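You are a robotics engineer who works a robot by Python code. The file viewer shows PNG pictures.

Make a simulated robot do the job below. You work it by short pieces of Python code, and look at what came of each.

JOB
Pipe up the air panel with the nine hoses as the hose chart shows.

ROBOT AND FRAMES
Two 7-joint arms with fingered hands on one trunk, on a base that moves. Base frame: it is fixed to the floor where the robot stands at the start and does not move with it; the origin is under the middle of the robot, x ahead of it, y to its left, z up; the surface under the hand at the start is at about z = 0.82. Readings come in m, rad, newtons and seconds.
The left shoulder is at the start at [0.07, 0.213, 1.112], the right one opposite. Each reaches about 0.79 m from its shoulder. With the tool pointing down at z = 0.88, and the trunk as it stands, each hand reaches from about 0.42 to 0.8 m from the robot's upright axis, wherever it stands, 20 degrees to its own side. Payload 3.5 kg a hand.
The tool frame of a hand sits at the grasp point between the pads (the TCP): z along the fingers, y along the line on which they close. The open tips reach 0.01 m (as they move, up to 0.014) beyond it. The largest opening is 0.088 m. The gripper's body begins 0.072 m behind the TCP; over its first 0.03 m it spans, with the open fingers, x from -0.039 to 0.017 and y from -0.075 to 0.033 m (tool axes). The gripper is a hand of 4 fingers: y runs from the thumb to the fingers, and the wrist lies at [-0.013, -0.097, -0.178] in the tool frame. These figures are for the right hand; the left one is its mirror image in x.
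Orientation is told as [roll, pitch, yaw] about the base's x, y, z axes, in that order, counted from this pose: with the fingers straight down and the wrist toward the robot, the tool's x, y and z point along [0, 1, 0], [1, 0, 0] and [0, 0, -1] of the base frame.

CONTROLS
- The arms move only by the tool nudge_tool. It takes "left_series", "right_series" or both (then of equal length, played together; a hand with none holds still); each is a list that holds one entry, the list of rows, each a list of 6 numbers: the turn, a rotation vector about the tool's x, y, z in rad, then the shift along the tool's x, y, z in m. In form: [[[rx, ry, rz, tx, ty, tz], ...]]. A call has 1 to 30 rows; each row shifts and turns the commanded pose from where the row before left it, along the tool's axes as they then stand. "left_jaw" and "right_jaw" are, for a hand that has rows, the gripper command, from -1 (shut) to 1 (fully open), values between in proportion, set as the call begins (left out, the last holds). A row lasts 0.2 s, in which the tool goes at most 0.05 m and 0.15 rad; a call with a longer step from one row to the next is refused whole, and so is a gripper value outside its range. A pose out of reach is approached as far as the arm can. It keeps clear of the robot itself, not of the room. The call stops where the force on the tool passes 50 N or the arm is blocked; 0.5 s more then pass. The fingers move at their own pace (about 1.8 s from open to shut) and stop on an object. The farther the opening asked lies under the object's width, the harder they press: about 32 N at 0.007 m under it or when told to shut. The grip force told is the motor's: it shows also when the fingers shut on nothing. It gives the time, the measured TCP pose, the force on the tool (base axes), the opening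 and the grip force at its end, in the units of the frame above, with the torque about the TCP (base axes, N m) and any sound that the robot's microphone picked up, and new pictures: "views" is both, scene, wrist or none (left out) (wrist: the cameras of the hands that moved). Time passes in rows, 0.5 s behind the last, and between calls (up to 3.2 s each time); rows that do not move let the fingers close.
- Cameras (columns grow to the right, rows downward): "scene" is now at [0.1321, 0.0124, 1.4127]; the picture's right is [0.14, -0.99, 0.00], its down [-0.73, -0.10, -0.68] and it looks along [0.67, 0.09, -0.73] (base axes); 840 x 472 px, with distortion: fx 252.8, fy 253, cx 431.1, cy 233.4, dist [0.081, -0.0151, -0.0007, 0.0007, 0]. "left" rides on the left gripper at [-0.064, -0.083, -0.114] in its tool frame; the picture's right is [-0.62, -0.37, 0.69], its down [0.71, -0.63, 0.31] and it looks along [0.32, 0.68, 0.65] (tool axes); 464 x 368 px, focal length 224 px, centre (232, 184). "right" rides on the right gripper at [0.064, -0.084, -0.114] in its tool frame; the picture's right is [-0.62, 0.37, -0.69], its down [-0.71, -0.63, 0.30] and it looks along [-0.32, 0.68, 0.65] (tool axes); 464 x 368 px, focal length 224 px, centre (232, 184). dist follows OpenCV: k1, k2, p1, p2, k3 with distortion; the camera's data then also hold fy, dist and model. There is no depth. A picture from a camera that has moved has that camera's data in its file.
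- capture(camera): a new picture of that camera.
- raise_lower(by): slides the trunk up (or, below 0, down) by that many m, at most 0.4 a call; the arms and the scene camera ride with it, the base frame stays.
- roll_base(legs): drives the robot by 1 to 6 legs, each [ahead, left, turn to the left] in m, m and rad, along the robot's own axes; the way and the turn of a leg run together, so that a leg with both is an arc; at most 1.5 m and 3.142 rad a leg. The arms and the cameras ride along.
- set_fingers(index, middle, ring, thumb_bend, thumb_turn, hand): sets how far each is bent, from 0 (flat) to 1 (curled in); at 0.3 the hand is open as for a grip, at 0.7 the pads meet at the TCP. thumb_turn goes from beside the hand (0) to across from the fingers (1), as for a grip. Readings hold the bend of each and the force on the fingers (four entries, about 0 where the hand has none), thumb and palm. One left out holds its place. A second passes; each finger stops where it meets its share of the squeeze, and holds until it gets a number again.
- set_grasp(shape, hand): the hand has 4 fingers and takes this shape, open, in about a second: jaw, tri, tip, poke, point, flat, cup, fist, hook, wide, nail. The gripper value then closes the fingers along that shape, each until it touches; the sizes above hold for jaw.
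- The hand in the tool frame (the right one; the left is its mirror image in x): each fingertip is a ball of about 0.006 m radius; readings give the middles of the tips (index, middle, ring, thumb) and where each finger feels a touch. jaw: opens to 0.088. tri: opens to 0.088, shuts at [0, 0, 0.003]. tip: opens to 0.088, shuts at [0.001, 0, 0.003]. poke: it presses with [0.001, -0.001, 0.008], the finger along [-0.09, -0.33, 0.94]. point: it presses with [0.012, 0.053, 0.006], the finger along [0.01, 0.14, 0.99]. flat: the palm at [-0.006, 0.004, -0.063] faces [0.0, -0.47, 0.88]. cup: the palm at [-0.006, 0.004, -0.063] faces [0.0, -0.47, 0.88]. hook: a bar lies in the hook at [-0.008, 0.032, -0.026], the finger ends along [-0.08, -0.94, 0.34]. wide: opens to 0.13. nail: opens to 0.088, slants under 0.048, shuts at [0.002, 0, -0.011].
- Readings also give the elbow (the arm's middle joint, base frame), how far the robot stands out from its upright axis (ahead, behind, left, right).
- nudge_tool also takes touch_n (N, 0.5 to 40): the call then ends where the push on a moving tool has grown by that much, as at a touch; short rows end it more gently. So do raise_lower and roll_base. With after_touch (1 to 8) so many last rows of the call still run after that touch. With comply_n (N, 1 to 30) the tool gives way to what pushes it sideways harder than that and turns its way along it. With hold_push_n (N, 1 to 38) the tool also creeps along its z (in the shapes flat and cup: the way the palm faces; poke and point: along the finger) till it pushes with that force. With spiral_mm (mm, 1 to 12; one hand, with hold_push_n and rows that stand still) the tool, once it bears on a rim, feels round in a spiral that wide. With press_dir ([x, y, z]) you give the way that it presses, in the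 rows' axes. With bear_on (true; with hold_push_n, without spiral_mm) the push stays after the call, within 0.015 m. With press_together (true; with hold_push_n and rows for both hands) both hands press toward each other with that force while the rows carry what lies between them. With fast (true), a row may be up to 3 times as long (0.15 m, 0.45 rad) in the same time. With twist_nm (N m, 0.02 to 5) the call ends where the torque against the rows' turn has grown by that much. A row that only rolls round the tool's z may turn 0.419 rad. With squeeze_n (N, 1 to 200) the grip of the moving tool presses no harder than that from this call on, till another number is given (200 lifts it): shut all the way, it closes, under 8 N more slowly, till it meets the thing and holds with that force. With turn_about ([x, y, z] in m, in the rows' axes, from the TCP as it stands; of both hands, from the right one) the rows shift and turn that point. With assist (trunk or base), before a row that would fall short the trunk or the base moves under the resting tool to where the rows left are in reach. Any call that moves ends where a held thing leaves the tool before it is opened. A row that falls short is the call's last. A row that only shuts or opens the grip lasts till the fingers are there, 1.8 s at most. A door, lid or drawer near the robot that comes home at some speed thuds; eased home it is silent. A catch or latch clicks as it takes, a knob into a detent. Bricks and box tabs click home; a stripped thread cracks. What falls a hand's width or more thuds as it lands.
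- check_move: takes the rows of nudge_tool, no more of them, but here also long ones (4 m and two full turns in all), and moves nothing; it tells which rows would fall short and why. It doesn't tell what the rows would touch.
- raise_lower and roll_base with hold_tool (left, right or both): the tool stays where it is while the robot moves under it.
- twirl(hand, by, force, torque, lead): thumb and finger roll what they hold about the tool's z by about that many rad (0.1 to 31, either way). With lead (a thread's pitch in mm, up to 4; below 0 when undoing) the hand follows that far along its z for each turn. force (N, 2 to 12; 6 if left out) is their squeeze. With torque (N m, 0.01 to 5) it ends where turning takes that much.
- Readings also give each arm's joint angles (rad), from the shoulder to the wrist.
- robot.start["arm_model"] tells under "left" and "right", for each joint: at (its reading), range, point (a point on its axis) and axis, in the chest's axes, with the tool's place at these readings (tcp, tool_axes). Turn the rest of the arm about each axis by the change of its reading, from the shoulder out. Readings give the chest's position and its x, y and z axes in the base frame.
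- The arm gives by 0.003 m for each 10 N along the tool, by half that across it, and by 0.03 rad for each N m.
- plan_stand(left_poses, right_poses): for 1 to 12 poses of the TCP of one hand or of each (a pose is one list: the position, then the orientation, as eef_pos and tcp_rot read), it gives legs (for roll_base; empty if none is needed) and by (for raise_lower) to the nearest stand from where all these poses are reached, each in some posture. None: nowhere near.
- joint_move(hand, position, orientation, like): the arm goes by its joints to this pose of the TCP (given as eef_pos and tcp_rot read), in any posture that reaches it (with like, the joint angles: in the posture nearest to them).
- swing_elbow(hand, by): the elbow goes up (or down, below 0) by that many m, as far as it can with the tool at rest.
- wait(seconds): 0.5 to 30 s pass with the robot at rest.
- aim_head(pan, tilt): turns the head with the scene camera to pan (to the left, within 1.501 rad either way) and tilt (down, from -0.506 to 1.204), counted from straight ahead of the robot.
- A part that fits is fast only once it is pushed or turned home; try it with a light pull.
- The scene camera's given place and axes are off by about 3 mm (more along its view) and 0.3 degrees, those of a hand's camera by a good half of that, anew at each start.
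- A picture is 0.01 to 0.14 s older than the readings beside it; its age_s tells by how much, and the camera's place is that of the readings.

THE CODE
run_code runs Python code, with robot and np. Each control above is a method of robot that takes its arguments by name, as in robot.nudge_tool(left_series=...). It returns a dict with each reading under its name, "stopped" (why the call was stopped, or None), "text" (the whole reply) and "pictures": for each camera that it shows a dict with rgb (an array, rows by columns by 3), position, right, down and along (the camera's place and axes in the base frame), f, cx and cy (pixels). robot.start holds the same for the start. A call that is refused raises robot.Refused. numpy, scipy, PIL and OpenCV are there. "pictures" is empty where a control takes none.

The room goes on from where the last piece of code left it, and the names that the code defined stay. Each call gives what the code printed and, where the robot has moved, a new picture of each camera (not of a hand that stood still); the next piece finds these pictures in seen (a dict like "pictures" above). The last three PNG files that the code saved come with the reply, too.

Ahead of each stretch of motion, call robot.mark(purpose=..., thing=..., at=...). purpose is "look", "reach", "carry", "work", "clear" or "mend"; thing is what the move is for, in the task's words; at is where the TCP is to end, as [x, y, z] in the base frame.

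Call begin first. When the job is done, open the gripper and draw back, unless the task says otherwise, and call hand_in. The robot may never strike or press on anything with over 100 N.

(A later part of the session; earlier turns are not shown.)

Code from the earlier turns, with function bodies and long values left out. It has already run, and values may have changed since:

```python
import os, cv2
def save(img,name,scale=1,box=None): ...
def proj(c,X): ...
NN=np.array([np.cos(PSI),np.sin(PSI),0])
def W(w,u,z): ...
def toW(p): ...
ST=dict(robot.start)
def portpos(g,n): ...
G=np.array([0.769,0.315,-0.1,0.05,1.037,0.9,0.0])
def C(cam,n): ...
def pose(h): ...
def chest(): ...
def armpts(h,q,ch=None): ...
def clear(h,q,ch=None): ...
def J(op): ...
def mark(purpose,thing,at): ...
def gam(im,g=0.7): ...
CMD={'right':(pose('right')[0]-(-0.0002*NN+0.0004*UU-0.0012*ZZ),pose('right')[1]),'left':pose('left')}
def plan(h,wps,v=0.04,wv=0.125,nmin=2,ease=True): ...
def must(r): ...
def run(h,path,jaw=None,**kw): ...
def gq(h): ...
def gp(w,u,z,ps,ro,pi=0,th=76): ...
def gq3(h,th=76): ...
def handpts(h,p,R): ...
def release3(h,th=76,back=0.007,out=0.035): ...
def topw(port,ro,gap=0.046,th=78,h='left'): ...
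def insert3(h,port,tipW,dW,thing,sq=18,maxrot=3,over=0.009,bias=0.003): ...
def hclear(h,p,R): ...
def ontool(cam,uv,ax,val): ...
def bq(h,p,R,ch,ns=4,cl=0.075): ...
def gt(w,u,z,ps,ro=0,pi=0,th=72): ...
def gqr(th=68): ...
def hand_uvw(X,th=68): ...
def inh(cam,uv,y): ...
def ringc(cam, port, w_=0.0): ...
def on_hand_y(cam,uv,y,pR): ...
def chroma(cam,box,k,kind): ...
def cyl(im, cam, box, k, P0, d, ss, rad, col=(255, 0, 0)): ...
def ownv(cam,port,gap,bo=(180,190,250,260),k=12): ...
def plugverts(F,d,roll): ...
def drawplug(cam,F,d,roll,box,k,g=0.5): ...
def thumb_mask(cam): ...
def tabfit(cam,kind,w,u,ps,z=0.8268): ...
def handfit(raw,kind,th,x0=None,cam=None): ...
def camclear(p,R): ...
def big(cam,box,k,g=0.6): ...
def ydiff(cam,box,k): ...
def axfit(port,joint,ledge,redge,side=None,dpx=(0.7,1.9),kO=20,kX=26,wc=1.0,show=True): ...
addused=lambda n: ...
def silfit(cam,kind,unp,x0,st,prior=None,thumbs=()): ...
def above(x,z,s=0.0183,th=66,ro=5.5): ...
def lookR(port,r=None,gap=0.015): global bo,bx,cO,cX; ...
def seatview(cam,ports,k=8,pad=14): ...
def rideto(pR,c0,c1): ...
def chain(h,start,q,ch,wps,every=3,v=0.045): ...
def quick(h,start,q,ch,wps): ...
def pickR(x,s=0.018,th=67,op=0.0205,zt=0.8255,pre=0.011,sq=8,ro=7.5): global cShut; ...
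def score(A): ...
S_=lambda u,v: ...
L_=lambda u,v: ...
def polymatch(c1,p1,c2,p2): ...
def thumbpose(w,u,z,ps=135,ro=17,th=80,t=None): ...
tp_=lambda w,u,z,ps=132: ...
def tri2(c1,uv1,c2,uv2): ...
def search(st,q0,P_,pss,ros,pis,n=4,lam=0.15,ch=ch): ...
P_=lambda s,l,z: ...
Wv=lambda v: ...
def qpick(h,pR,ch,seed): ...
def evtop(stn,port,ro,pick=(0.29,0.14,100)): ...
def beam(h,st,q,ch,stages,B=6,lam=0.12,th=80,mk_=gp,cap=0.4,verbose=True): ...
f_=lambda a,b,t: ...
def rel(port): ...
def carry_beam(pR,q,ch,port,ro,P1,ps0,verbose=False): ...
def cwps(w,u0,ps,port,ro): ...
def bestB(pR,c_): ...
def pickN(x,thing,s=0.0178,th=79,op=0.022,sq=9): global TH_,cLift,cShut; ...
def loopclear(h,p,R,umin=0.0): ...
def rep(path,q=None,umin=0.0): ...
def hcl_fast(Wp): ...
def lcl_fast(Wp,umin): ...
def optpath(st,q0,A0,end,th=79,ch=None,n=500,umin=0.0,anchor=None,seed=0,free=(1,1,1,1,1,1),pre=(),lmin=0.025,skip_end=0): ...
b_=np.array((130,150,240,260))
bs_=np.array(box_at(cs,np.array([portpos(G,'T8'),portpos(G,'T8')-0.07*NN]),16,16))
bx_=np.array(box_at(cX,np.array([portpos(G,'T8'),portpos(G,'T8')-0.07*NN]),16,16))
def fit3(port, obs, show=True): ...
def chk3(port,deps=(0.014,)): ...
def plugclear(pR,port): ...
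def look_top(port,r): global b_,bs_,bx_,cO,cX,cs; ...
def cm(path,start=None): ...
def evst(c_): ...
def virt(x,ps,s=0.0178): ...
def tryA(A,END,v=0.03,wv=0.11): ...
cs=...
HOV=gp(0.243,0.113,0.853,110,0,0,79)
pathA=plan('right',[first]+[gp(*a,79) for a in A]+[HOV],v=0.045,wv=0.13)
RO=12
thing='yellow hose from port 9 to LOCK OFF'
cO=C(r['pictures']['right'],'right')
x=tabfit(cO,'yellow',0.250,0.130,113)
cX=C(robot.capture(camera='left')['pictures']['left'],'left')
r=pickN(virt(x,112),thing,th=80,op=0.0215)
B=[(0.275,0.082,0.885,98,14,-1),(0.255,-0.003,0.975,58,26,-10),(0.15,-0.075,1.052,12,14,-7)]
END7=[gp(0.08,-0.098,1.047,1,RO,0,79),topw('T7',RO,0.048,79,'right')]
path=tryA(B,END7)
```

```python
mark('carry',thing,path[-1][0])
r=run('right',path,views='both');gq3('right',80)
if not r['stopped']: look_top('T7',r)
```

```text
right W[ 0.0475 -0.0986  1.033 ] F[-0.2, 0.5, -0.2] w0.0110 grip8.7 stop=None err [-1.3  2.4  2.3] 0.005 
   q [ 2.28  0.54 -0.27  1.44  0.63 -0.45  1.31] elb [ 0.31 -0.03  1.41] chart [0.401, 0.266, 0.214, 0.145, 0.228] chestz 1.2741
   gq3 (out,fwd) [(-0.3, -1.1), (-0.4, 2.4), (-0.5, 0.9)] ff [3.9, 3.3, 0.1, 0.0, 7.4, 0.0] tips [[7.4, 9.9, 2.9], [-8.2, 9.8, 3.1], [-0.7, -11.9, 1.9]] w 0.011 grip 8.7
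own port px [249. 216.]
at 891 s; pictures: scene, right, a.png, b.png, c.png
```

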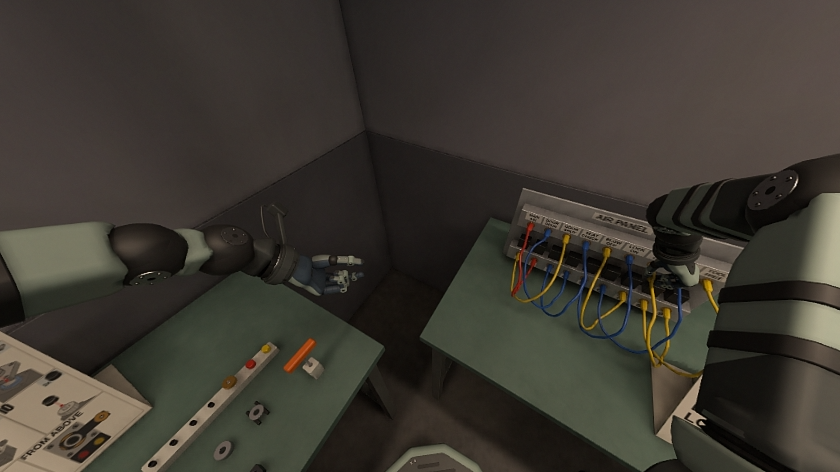

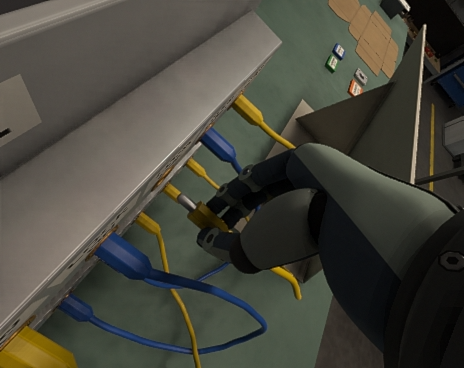

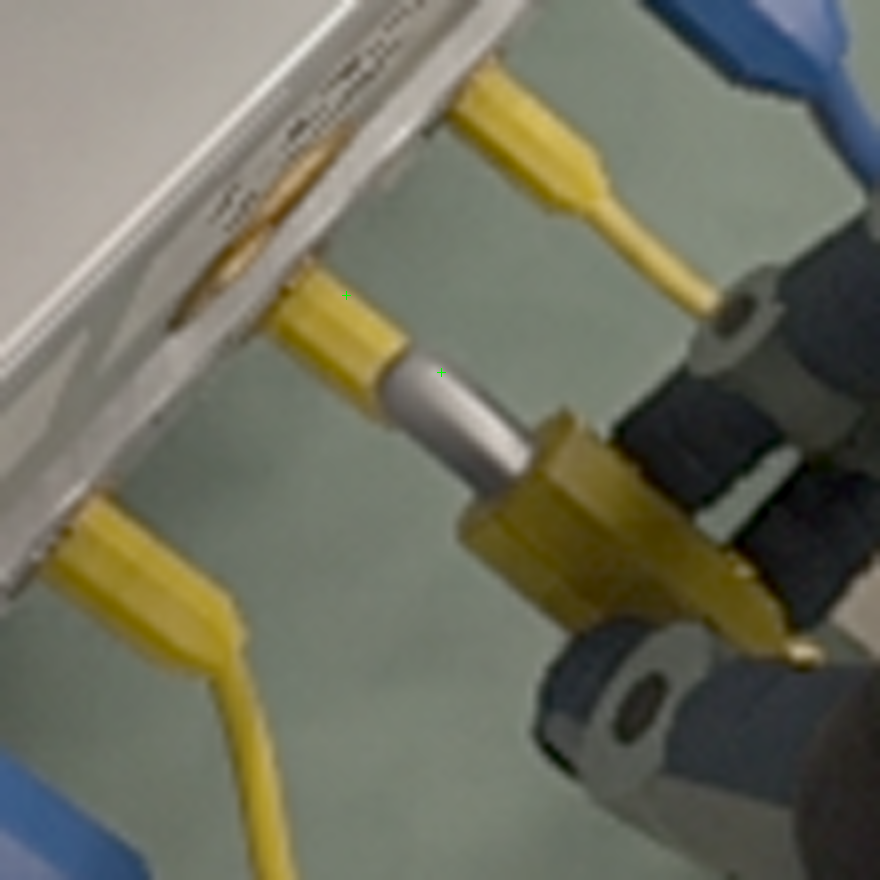

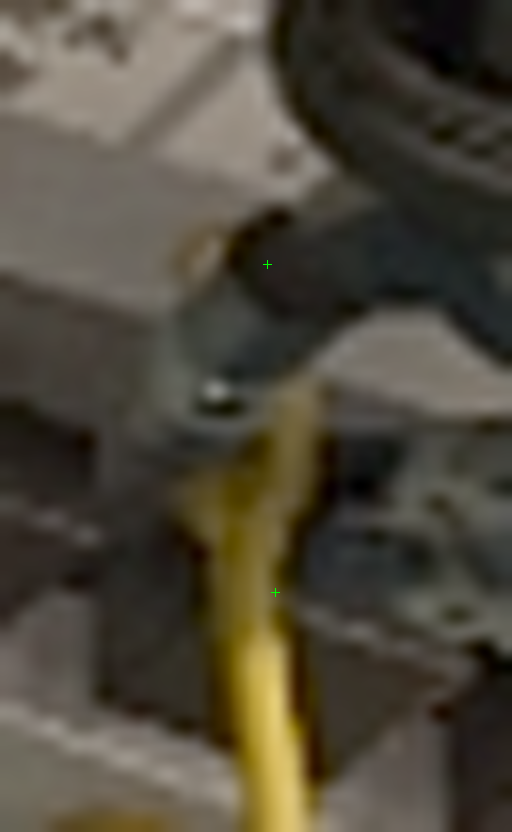

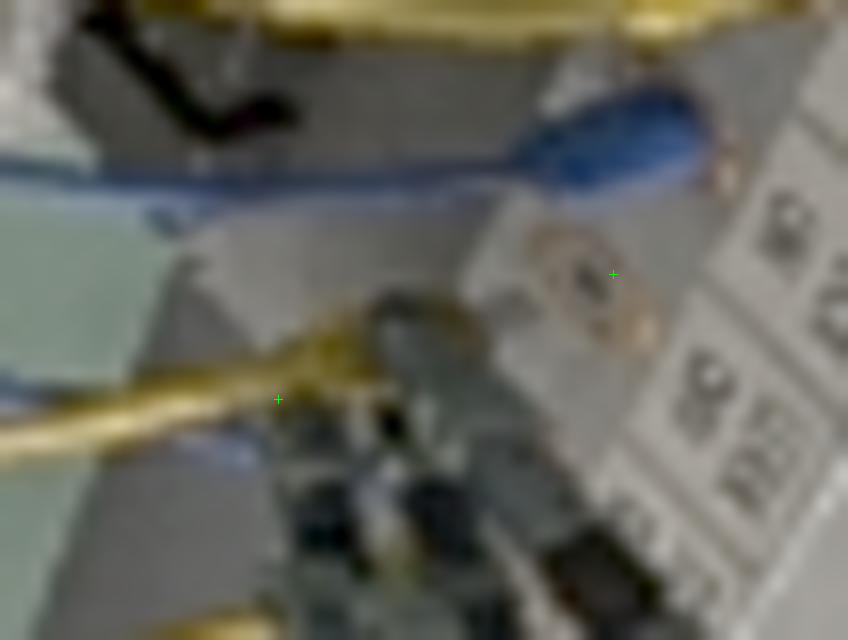

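```python
t,d=fit3('T7',[(cO,b_,8,(257,224),[(0,(396,371),0.6),(14,(516,475),0.5)]),(cs,bs_,16,(273,266),[(44.5,(250,555),1.0)]),(cX,bx_,16,(592,285),[(0,(535,304),0.6),(14,(468,324),0.9),(44.5,(300,370),1.0)])]);print(t,d)
```

```text
tip (gap,du,dz) mm [15.7  3.1  1.8] +- [0.3 0.6 1.3] yaw,pitch [1.4 7. ] +- [2.2 3.4] res [-1.  -0.5  0.7  0.4 -0.2 -0.2 -0.4  0.9 -0.8  0.4 -0.4 -0.2  0.1  0.3]
tips s,r [24.  39.5 31.3] [10.8  9.6 13.1] in hand [30.5 -0.9  9.5]
[ 0.0157 -0.0968  1.0303] [-0.9922  0.0237  0.1225]
at 891 s; pictures: a.png
```

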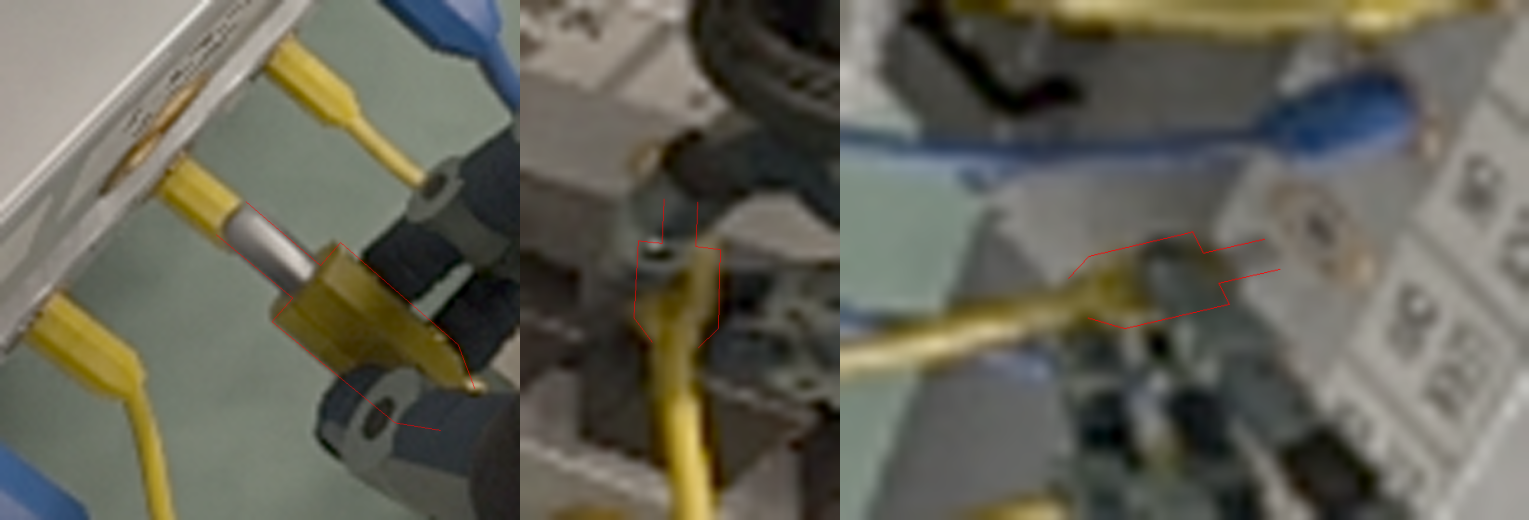

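```python
d2=np.array([-0.998,0.02,0.055]);d2/=np.linalg.norm(d2);t2=t+np.array([0,0,-0.0005])
mark('carry',thing,CMD['right'][0]+0.02*NN)
hp,ok=insert3('right','T7',t2,d2,thing,maxrot=3);print(ok);rel('T7');chk3('T7')
```

```text
T [ 0.0304 -0.0008  0.01  ] d [ 0.987 -0.023  0.157]
right W[ 0.0277 -0.1009  1.0326] F[-2.5, 0.5, -1.0] w0.0109 grip8.9 stop=None err [ 0.1  0.2 -0.7] 0.003 
   q [ 2.17  0.53 -0.27  1.24  0.62 -0.61  1.26] elb [ 0.29 -0.02  1.39] chart [0.383, 0.267, 0.224, 0.159, 0.244] chestz 1.2741
   gq3 (out,fwd) [(0.1, -1.1), (0.0, -0.2), (0.2, -0.9)] ff [2.8, 3.5, 0.0, 0.0, 5.7, 0.1] tips [[7.4, 9.9, 2.9], [-7.3, 10.1, 3.2], [-0.7, -12.9, 2.5]] w 0.0109 grip 8.9
tip now [-0.0039 -0.0998  1.0278]
right W[ 0.0144 -0.102   1.0349] F[-15.4, -2.0, 1.4] w0.0089 grip18.3 stop=None err [ 5.9 -3.8  0.6] 0.016 
   q [ 2.08  0.52 -0.27  1.1   0.62 -0.71  1.25] elb [ 0.29 -0.    1.37] chart [0.372, 0.268, 0.232, 0.169, 0.254] chestz 1.2736
   >> heard: snap
   extra: ['heard: snap']
F w,u,z [15.0994 -3.6287  1.4   ]
   gq3 (out,fwd) [(-0.6, -0.6), (-0.1, 1.0), (-0.1, 0.1)] ff [9.4, 9.8, 0.0, 0.0, 16.1, 0.1] tips [[7.4, 9.9, 2.9], [-7.3, 10.1, 3.2], [-2.0, -11.3, 1.7]] w 0.0089 grip 18.3
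tip now [-0.0171 -0.1012  1.0297]
True
   tips rel. axis (w,y,up) I,M,T [[7.0, 10.9, 5.0], [21.5, 10.6, 2.4], [15.8, -10.6, 4.7]] F [15.1 -3.6  1.4] ff [9.4, 9.8, 0.0, 0.0, 16.1, 0.1] T [-0.03, 0.07, -0.03]
at 896 s; pictures: scene, right, a.png
```

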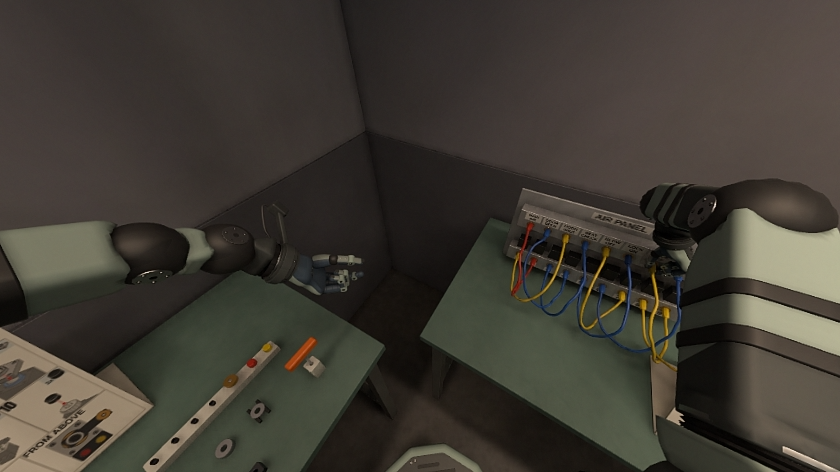

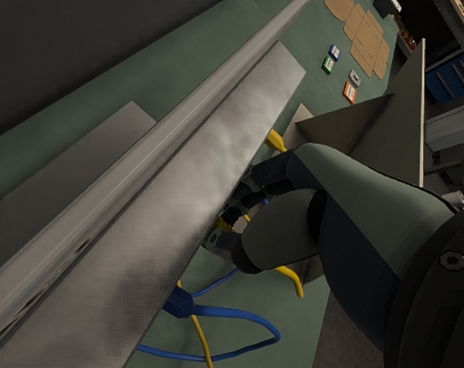

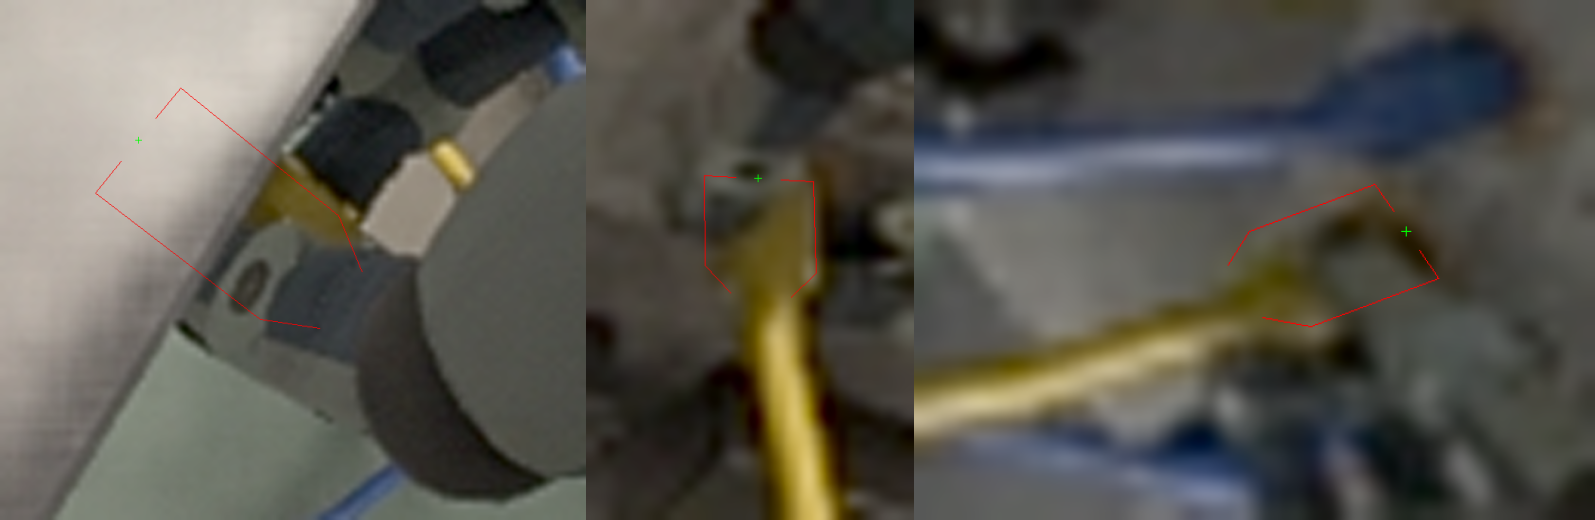

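```python
path=release3('right',72,back=0.009,out=0.035);path=path[:2]+[path[1]]+path[2:]
pc=[(plugclear(x_,'T8'),plugclear(x_,'T6')) for x_ in path];print([np.round(toW(p),4).tolist() for p,R in path],pc)
if np.min(pc)>0.02:
    mark('clear',thing,path[-1][0])
    r=run('right',path,jaw=J(0.024));addused('T7');chk3('T7')
```

```text
[[0.0175, -0.102, 1.0349], [0.0195, -0.102, 1.0349], [0.0195, -0.102, 1.0349], [0.0211, -0.1026, 1.0378], [0.0222, -0.1051, 1.0494], [0.0242, -0.1093, 1.0747]] [(0.031, 0.058), (0.032, 0.058), (0.032, 0.058), (0.035, 0.061), (0.046, 0.071), (0.071, 0.095)]
right W[ 0.0243 -0.1101  1.074 ] F[-0.2, -0.3, 0.3] w0.0239 grip0.0 stop=None err [ 0.1 -0.9 -0.7] 0.003 
   q [ 2.25  0.51 -0.32  1.22  0.65 -0.69  1.2 ] elb [ 0.31 -0.02  1.41] chart [0.402, 0.29, 0.25, 0.155, 0.26] chestz 1.2746
at 897 s; pictures: scene, right, a.png
```

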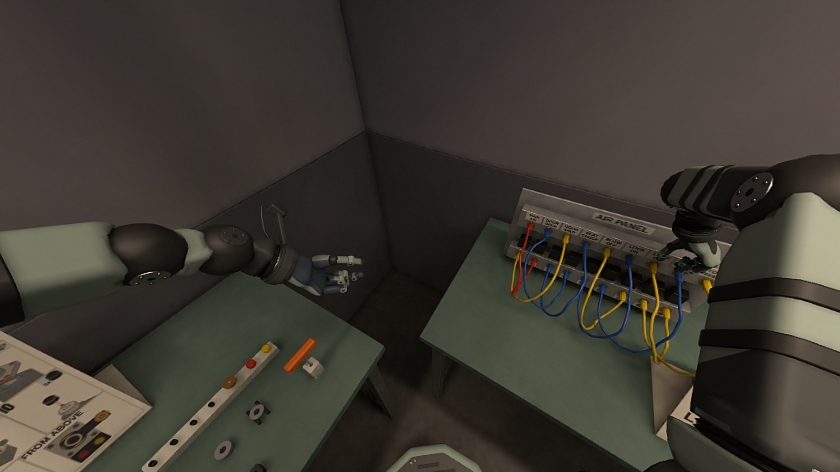

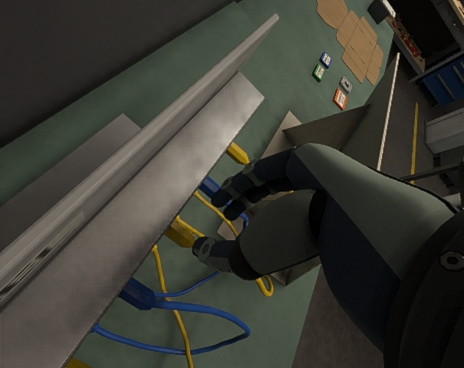

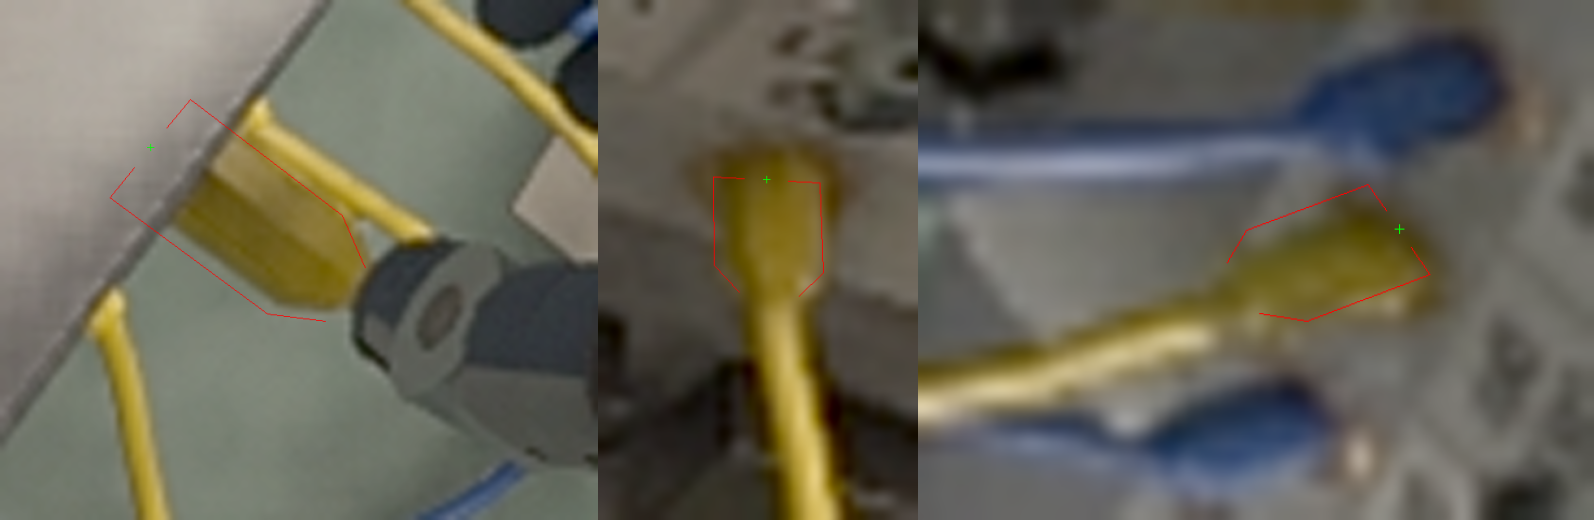

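```python
ch=chest();q0=np.array(ST['right_joint angles']);cs=C(seen['scene'],'scene');cO=C(seen['right'],'right')
PP=np.array([portpos(G,a+str(k))-0.015*NN for a in 'TP' for k in range(1,10)]);LP=np.vstack([PP,[W(0.2,u,0.91) for u in (0.17,0.08,0,-0.1,-0.17)]])
p0_,R0_=pose('right');cp=R0_.T@(cO['position']-p0_);ax=[R0_.T@np.array(cO[k]) for k in ('right','down','along')]
def segd(a,b,c,d):
    t=np.linspace(0,1,10)[:,None];return np.min(np.linalg.norm((a+t*(b-a))[:,None]-(c+np.linspace(0,1,30)[:,None]*(d-c))[None],axis=2))
rng=np.random.default_rng(0);up=gp(0.04,-0.11,1.125,0,15,3,79);out=[]
for it in range(700):
    a=(rng.uniform(0.13,0.36),rng.uniform(-0.28,0.0),rng.uniform(1.15,1.27),rng.uniform(-20,50),rng.uniform(10,75),rng.uniform(-5,50))
    pR=gp(*a,79);e_,q,m,rot=quick('right',CMD['right'],q0,ch,[up,pR])
    if m<0.25: continue
    if min(clear('right',q,ch))<0.1 or hclear('right',*pR)[0]<0.08: continue
    pts=armpts('right',q,ch)[2];occ=min(min(segd(pts[1],pts[3],cs['position'],X)-0.07,segd(pts[3],pts[5],cs['position'],X)-0.055,segd(pts[5],pR[0],cs['position'],X)-0.045) for X in LP[[0,8,9,17,4,22]])
    V=(PP-(pR[0]+pR[1]@cp))@pR[1];uv=np.stack([232+224*(V@ax[0])/(V@ax[2]),184+224*(V@ax[1])/(V@ax[2])],1)
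    vis=((uv[:,0]>8)&(uv[:,0]<456)&(uv[:,1]>8)&(uv[:,1]<360)&(V@ax[2]>0)&~((uv[:,0]>185)&(uv[:,1]>135))).sum()
    out.append((vis+200*min(occ,0.01)-1.5*rot+8*a[0],vis,round(float(occ),3),round(float(m),2),round(float(rot),2),np.round(a,3).tolist()))
out.sort(key=lambda x:-x[0]);print(len(out))
for o in out[:8]: print(o)
```

```text
0
at 897 s; pictures: none, as the robot has not moved
```

```python
out=[];stat=np.zeros(3,int)
for it in range(900):
    a=(rng.uniform(0.10,0.45),rng.uniform(-0.28,0.12),rng.uniform(1.0,1.25),rng.uniform(-20,80),rng.uniform(10,90),rng.uniform(-20,50))
    pR=gp(*a,79);e_,q,m,rot=quick('right',CMD['right'],q0,ch,[up,pR])
    if m<0.05: stat[0]+=1;continue
    if min(clear('right',q,ch))<0.09 or hclear('right',*pR)[0]<0.07 or loopclear('right',*pR,-0.22)<0.07: stat[1]+=1;continue
    pts=armpts('right',q,ch)[2];occ=min(min(segd(pts[1],pts[3],cs['position'],X)-0.07,segd(pts[3],pts[5],cs['position'],X)-0.055,segd(pts[5],pR[0],cs['position'],X)-0.045) for X in LP[[0,8,9,17,4,22]])
    V=(PP-(pR[0]+pR[1]@cp))@pR[1];uv=np.stack([232+224*(V@ax[0])/(V@ax[2]),184+224*(V@ax[1])/(V@ax[2])],1)
    vis=((uv[:,0]>8)&(uv[:,0]<456)&(uv[:,1]>8)&(uv[:,1]<360)&(V@ax[2]>0)&~((uv[:,0]>185)&(uv[:,1]>135))).sum()
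    out.append((round(float(vis+100*min(occ,0.01)-1.5*rot+8*a[0]),1),int(vis),round(float(occ),3),round(float(m),2),round(float(rot),2),np.round(a,3).tolist(),np.round(q,2).tolist()))
out.sort(key=lambda x:-x[0]);print(len(out),stat)
for o in out[:12]: print(o)
print();
for o in sorted(out,key=lambda x:-x[2])[:6]: print(o)
```

```text
61 [789  50   0]
(18.1, 17, 0.022, 0.19, 0.66, [0.137, 0.024, 1.227, 20.919, 35.891, -11.234], [2.77, 0.36, -0.27, 1.51, 0.65, -1.13, 0.95])
(16.7, 17, 0.016, 0.05, 1.68, [0.157, -0.033, 1.186, 58.235, 76.219, 16.467], [2.74, 1.0, -0.33, 1.2, 0.14, -1.56, 0.4])
(15.9, 18, -0.021, 0.12, 1.03, [0.201, 0.083, 1.173, 50.054, 31.613, -9.489], [2.84, 0.3, -0.14, 1.89, 0.49, -0.81, 0.8])
(15.7, 15, 0.012, 0.33, 0.77, [0.105, 0.053, 1.247, 6.649, 47.377, -17.571], [2.61, 0.44, -0.18, 1.17, 0.72, -1.44, 1.14])
(15.6, 14, 0.016, 0.16, 0.32, [0.139, -0.032, 1.22, -9.814, 10.537, 8.109], [2.81, 0.21, -0.19, 1.82, 0.94, -0.68, 1.5])
(15.2, 15, 0.016, 0.16, 1.37, [0.162, -0.026, 1.165, 51.486, 66.658, -0.4], [2.75, 0.79, -0.41, 1.37, 0.29, -1.36, 0.49])
(15.2, 17, -0.014, 0.2, 1.12, [0.155, 0.011, 1.138, 46.475, 50.485, -4.725], [2.75, 0.64, -0.33, 1.6, 0.37, -0.99, 0.64])
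(14.4, 15, 0.003, 0.17, 1.3, [0.13, 0.091, 1.147, 44.82, 65.053, 5.223], [2.61, 0.82, -0.06, 1.44, 0.25, -1.07, 0.8])
(14.3, 15, -0.007, 0.39, 0.63, [0.117, 0.05, 1.166, -0.525, 36.587, -17.904], [2.56, 0.45, -0.11, 1.39, 0.75, -1.15, 1.3])
(13.7, 13, 0.028, 0.29, 0.76, [0.11, -0.127, 1.236, 16.69, 45.565, -15.038], [2.65, 0.58, -0.64, 1.06, 0.54, -1.49, 0.68])
(13.7, 17, -0.045, 0.06, 0.57, [0.252, 0.11, 1.149, 24.342, 10.269, 15.009], [2.9, 0.05, 0.24, 2.44, 0.72, -0.2, 1.86])
(13.4, 12, 0.021, 0.21, 0.52, [0.142, -0.043, 1.183, -13.301, 26.415, -12.035], [2.76, 0.43, -0.29, 1.59, 0.87, -1.0, 1.32])

(10.1, 9, 0.045, 0.06, 0.78, [0.159, -0.236, 1.215, 9.365, 50.344, -12.034], [2.91, 0.74, -0.92, 1.11, 0.55, -1.43, 0.57])
(1.6, 0, 0.044, 0.08, 1.5, [0.357, -0.269, 1.166, 49.989, 83.524, -17.086], [2.76, 0.82, -1.37, 1.37, 0.2, -1.68, -0.11])
(1.2, 0, 0.043, 0.1, 1.46, [0.295, -0.201, 1.14, 55.0, 74.651, -11.081], [2.81, 0.76, -1.07, 1.48, 0.26, -1.49, -0.0])
(9.6, 9, 0.041, 0.15, 1.22, [0.176, -0.16, 1.238, 32.542, 71.699, -11.943], [2.8, 0.79, -0.79, 1.04, 0.38, -1.8, 0.48])
(10.6, 10, 0.039, 0.2, 0.94, [0.127, -0.268, 1.245, 34.632, 48.372, -7.645], [2.6, 0.93, -0.87, 0.51, 0.22, -1.77, 0.33])
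(1.4, 0, 0.038, 0.05, 1.06, [0.248, -0.166, 1.249, 34.495, 58.119, -19.07], [2.91, 0.46, -0.97, 1.47, 0.49, -1.55, 0.27])
at 897 s; pictures: none, as the robot has not moved
```

```python
PK=gp(0.19,0.02,1.225,21,36,-11,79)
path=plan('right',[up,PK],v=0.04,wv=0.12);res=rep(path,umin=-0.22);txt=cm(path);print(txt.split('\n')[0])
if 'every row is in reach' in txt:
    mark('clear','right hand, away from the air panel',PK[0])
    r=run('right',path,jaw=1,views='both')
    cs=C(r['pictures']['scene'],'scene');cO=C(r['pictures']['right'],'right');cX=C(robot.capture(camera='left')['pictures']['left'],'left')
    save(big(cs,(480,190,780,400),5,0.8),'a.png');save(big(cO,(0,0,464,368),3,0.7),'b.png');save(big(cX,(270,150,464,368),5,0.7),'c.png')
```

```text
9 [ 2.95  0.35 -0.27  1.78  0.65 -1.03  1.02] (0.02, 0.259, 0.008) hand-chart 0.095 cam 0.266 loops 0.087
every row is in reach
right W[0.1911 0.0187 1.2268] F[-0.3, 0.3, -0.3] w0.0879 grip0.1 stop=None err [1.3 0.6 0.1] 0.003 
   q [ 2.97  0.32 -0.32  1.79  0.56 -1.04  1.06] elb [ 0.45 -0.05  1.54] chart [0.487, 0.444, 0.394, 0.259, 0.367] chestz 1.2745
at 900 s; pictures: scene, right, a.png, b.png, c.png
```

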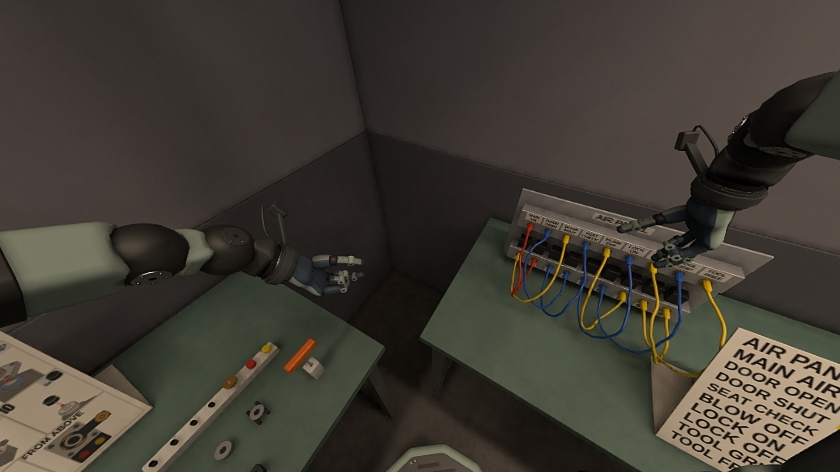

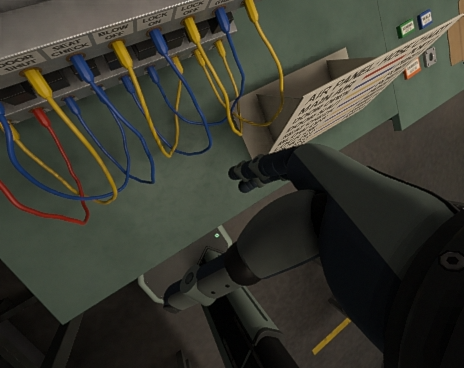

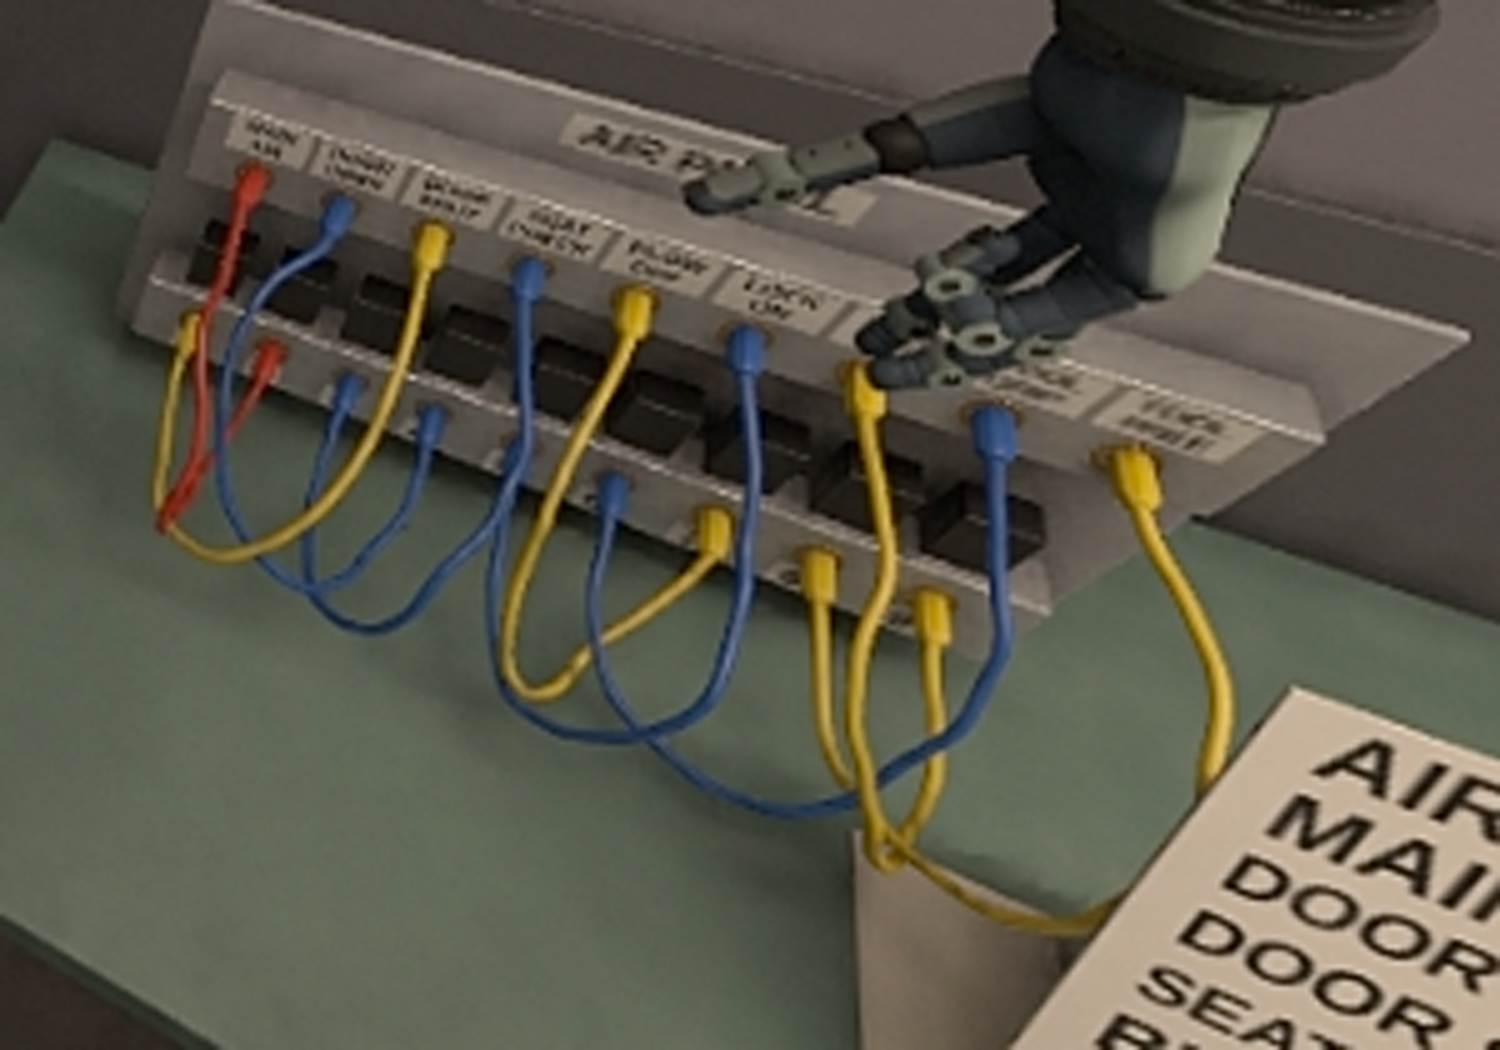

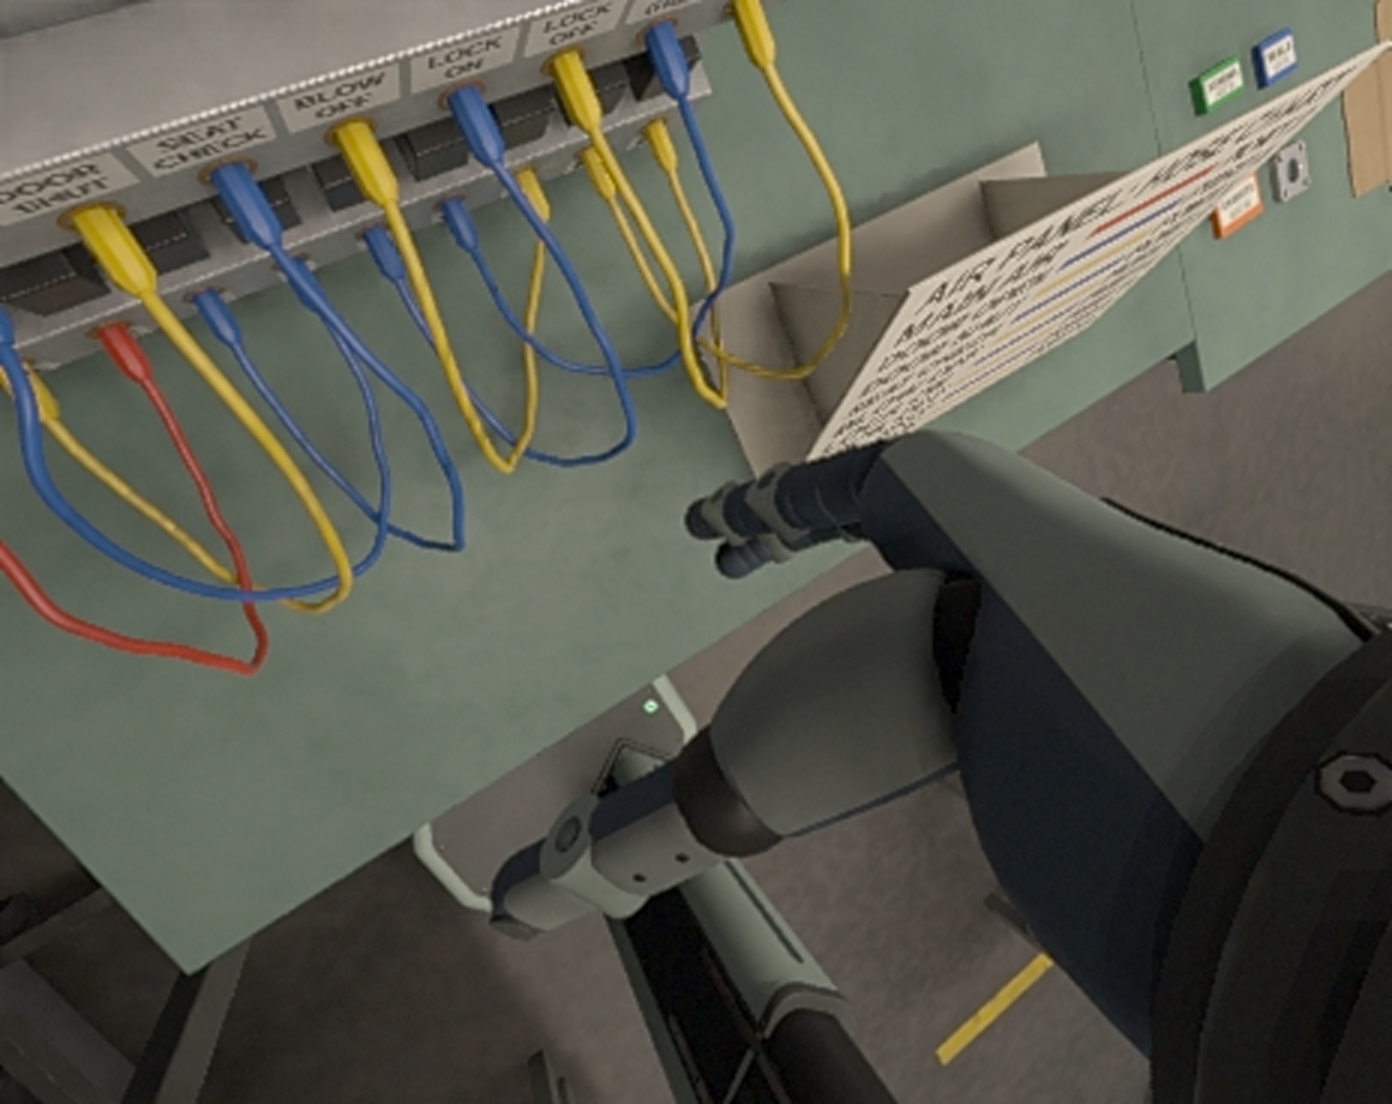

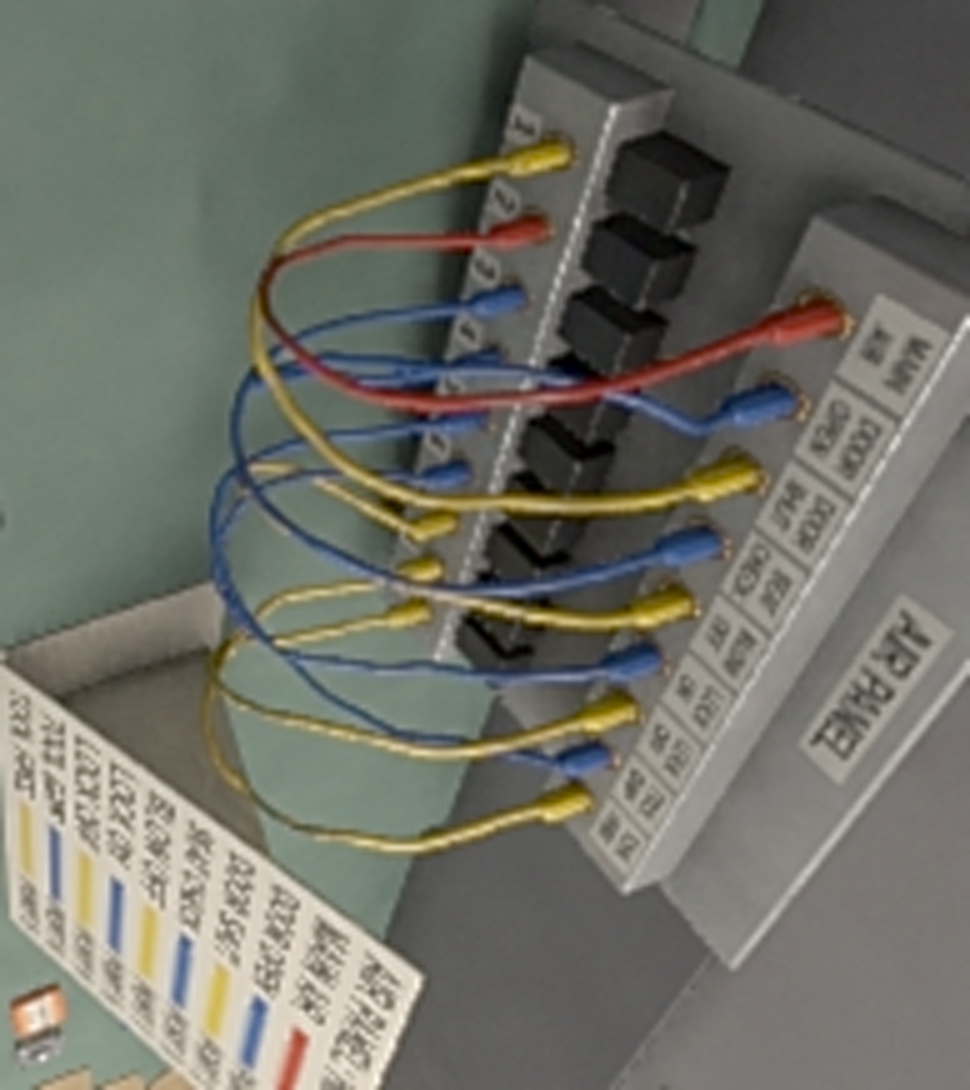

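```python
def tile(c_,port,pad=7,H=190):
    P_=portpos(G,port);uv=proj(c_,np.array([P_,P_-0.035*NN]));m=uv.mean(0);hw=int(np.abs(uv[0]-uv[1]).max()/2+pad)
    h_,w_=c_['rgb'].shape[:2]
    if not(0<=uv[0,0]<w_ and 0<=uv[0,1]<h_): return np.zeros((H,H,3),np.uint8)
    im=cv2.getRectSubPix(c_['rgb'],(2*hw,2*hw),(float(m[0]),float(m[1])));im=gam(cv2.resize(im,(H,H),interpolation=cv2.INTER_CUBIC),0.7).copy()
    cv2.putText(im,port,(3,16),0,0.55,(255,255,255),1);return im
rows=[np.hstack([tile(c_,a+str(k)) for k in range(1,10)]) for a in 'TP' for c_ in (cO,cs,cX)]
save(np.vstack(rows[:3]),'a.png');save(np.vstack(rows[3:]),'b.png')
print(ST['left_width'],ST['right_width'],ST['right_contact_force'],ST['left_contact_force'])
```

```text
0.0285 0.0879 [-0.3, 0.3, -0.3] [0.6, -0.5, 0.2]
at 900 s; pictures: a.png, b.png
```

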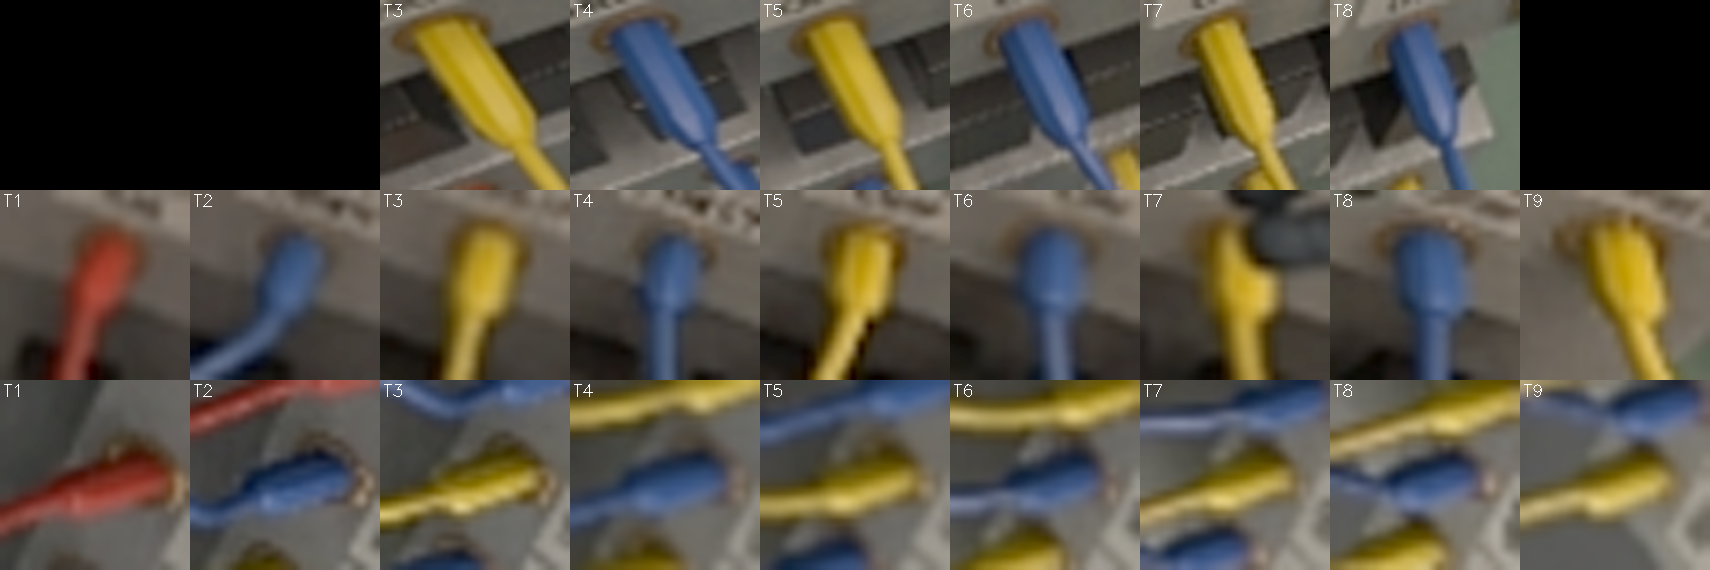

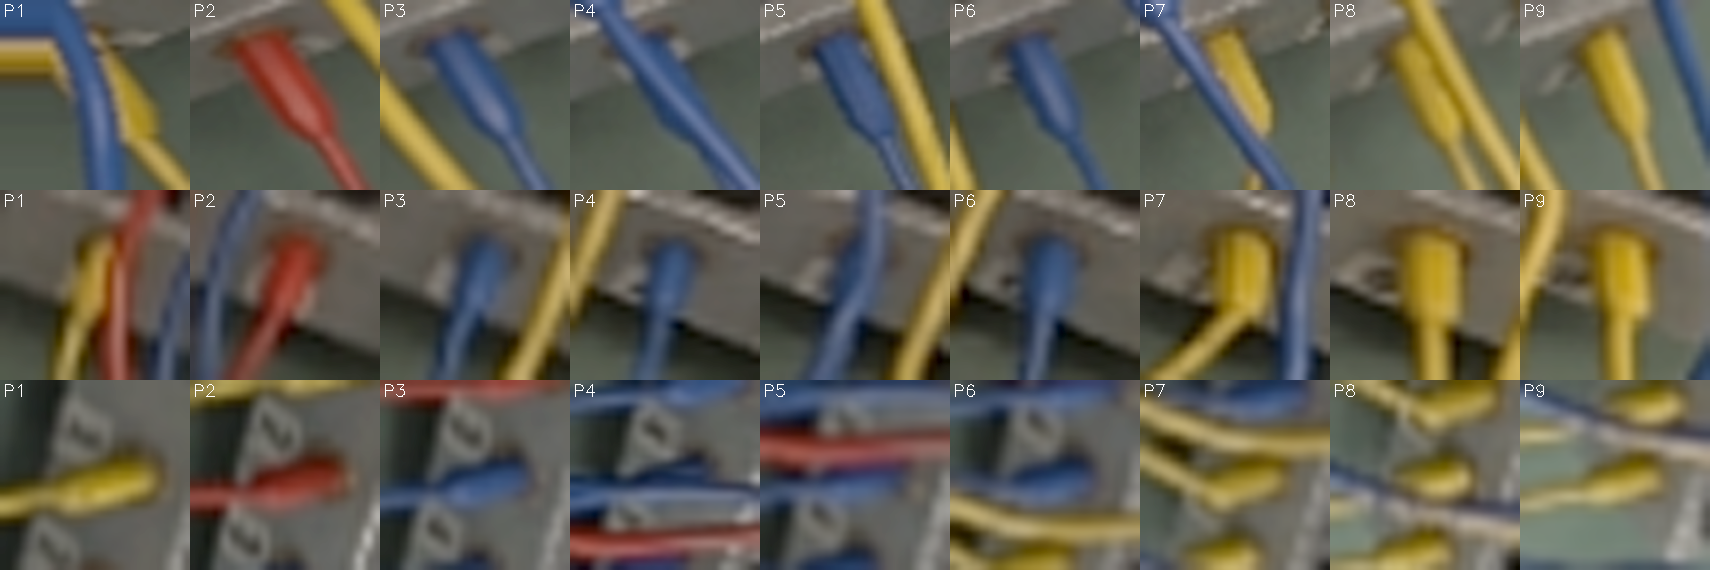

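Request:
hand_in()

```text
Handed in.
```

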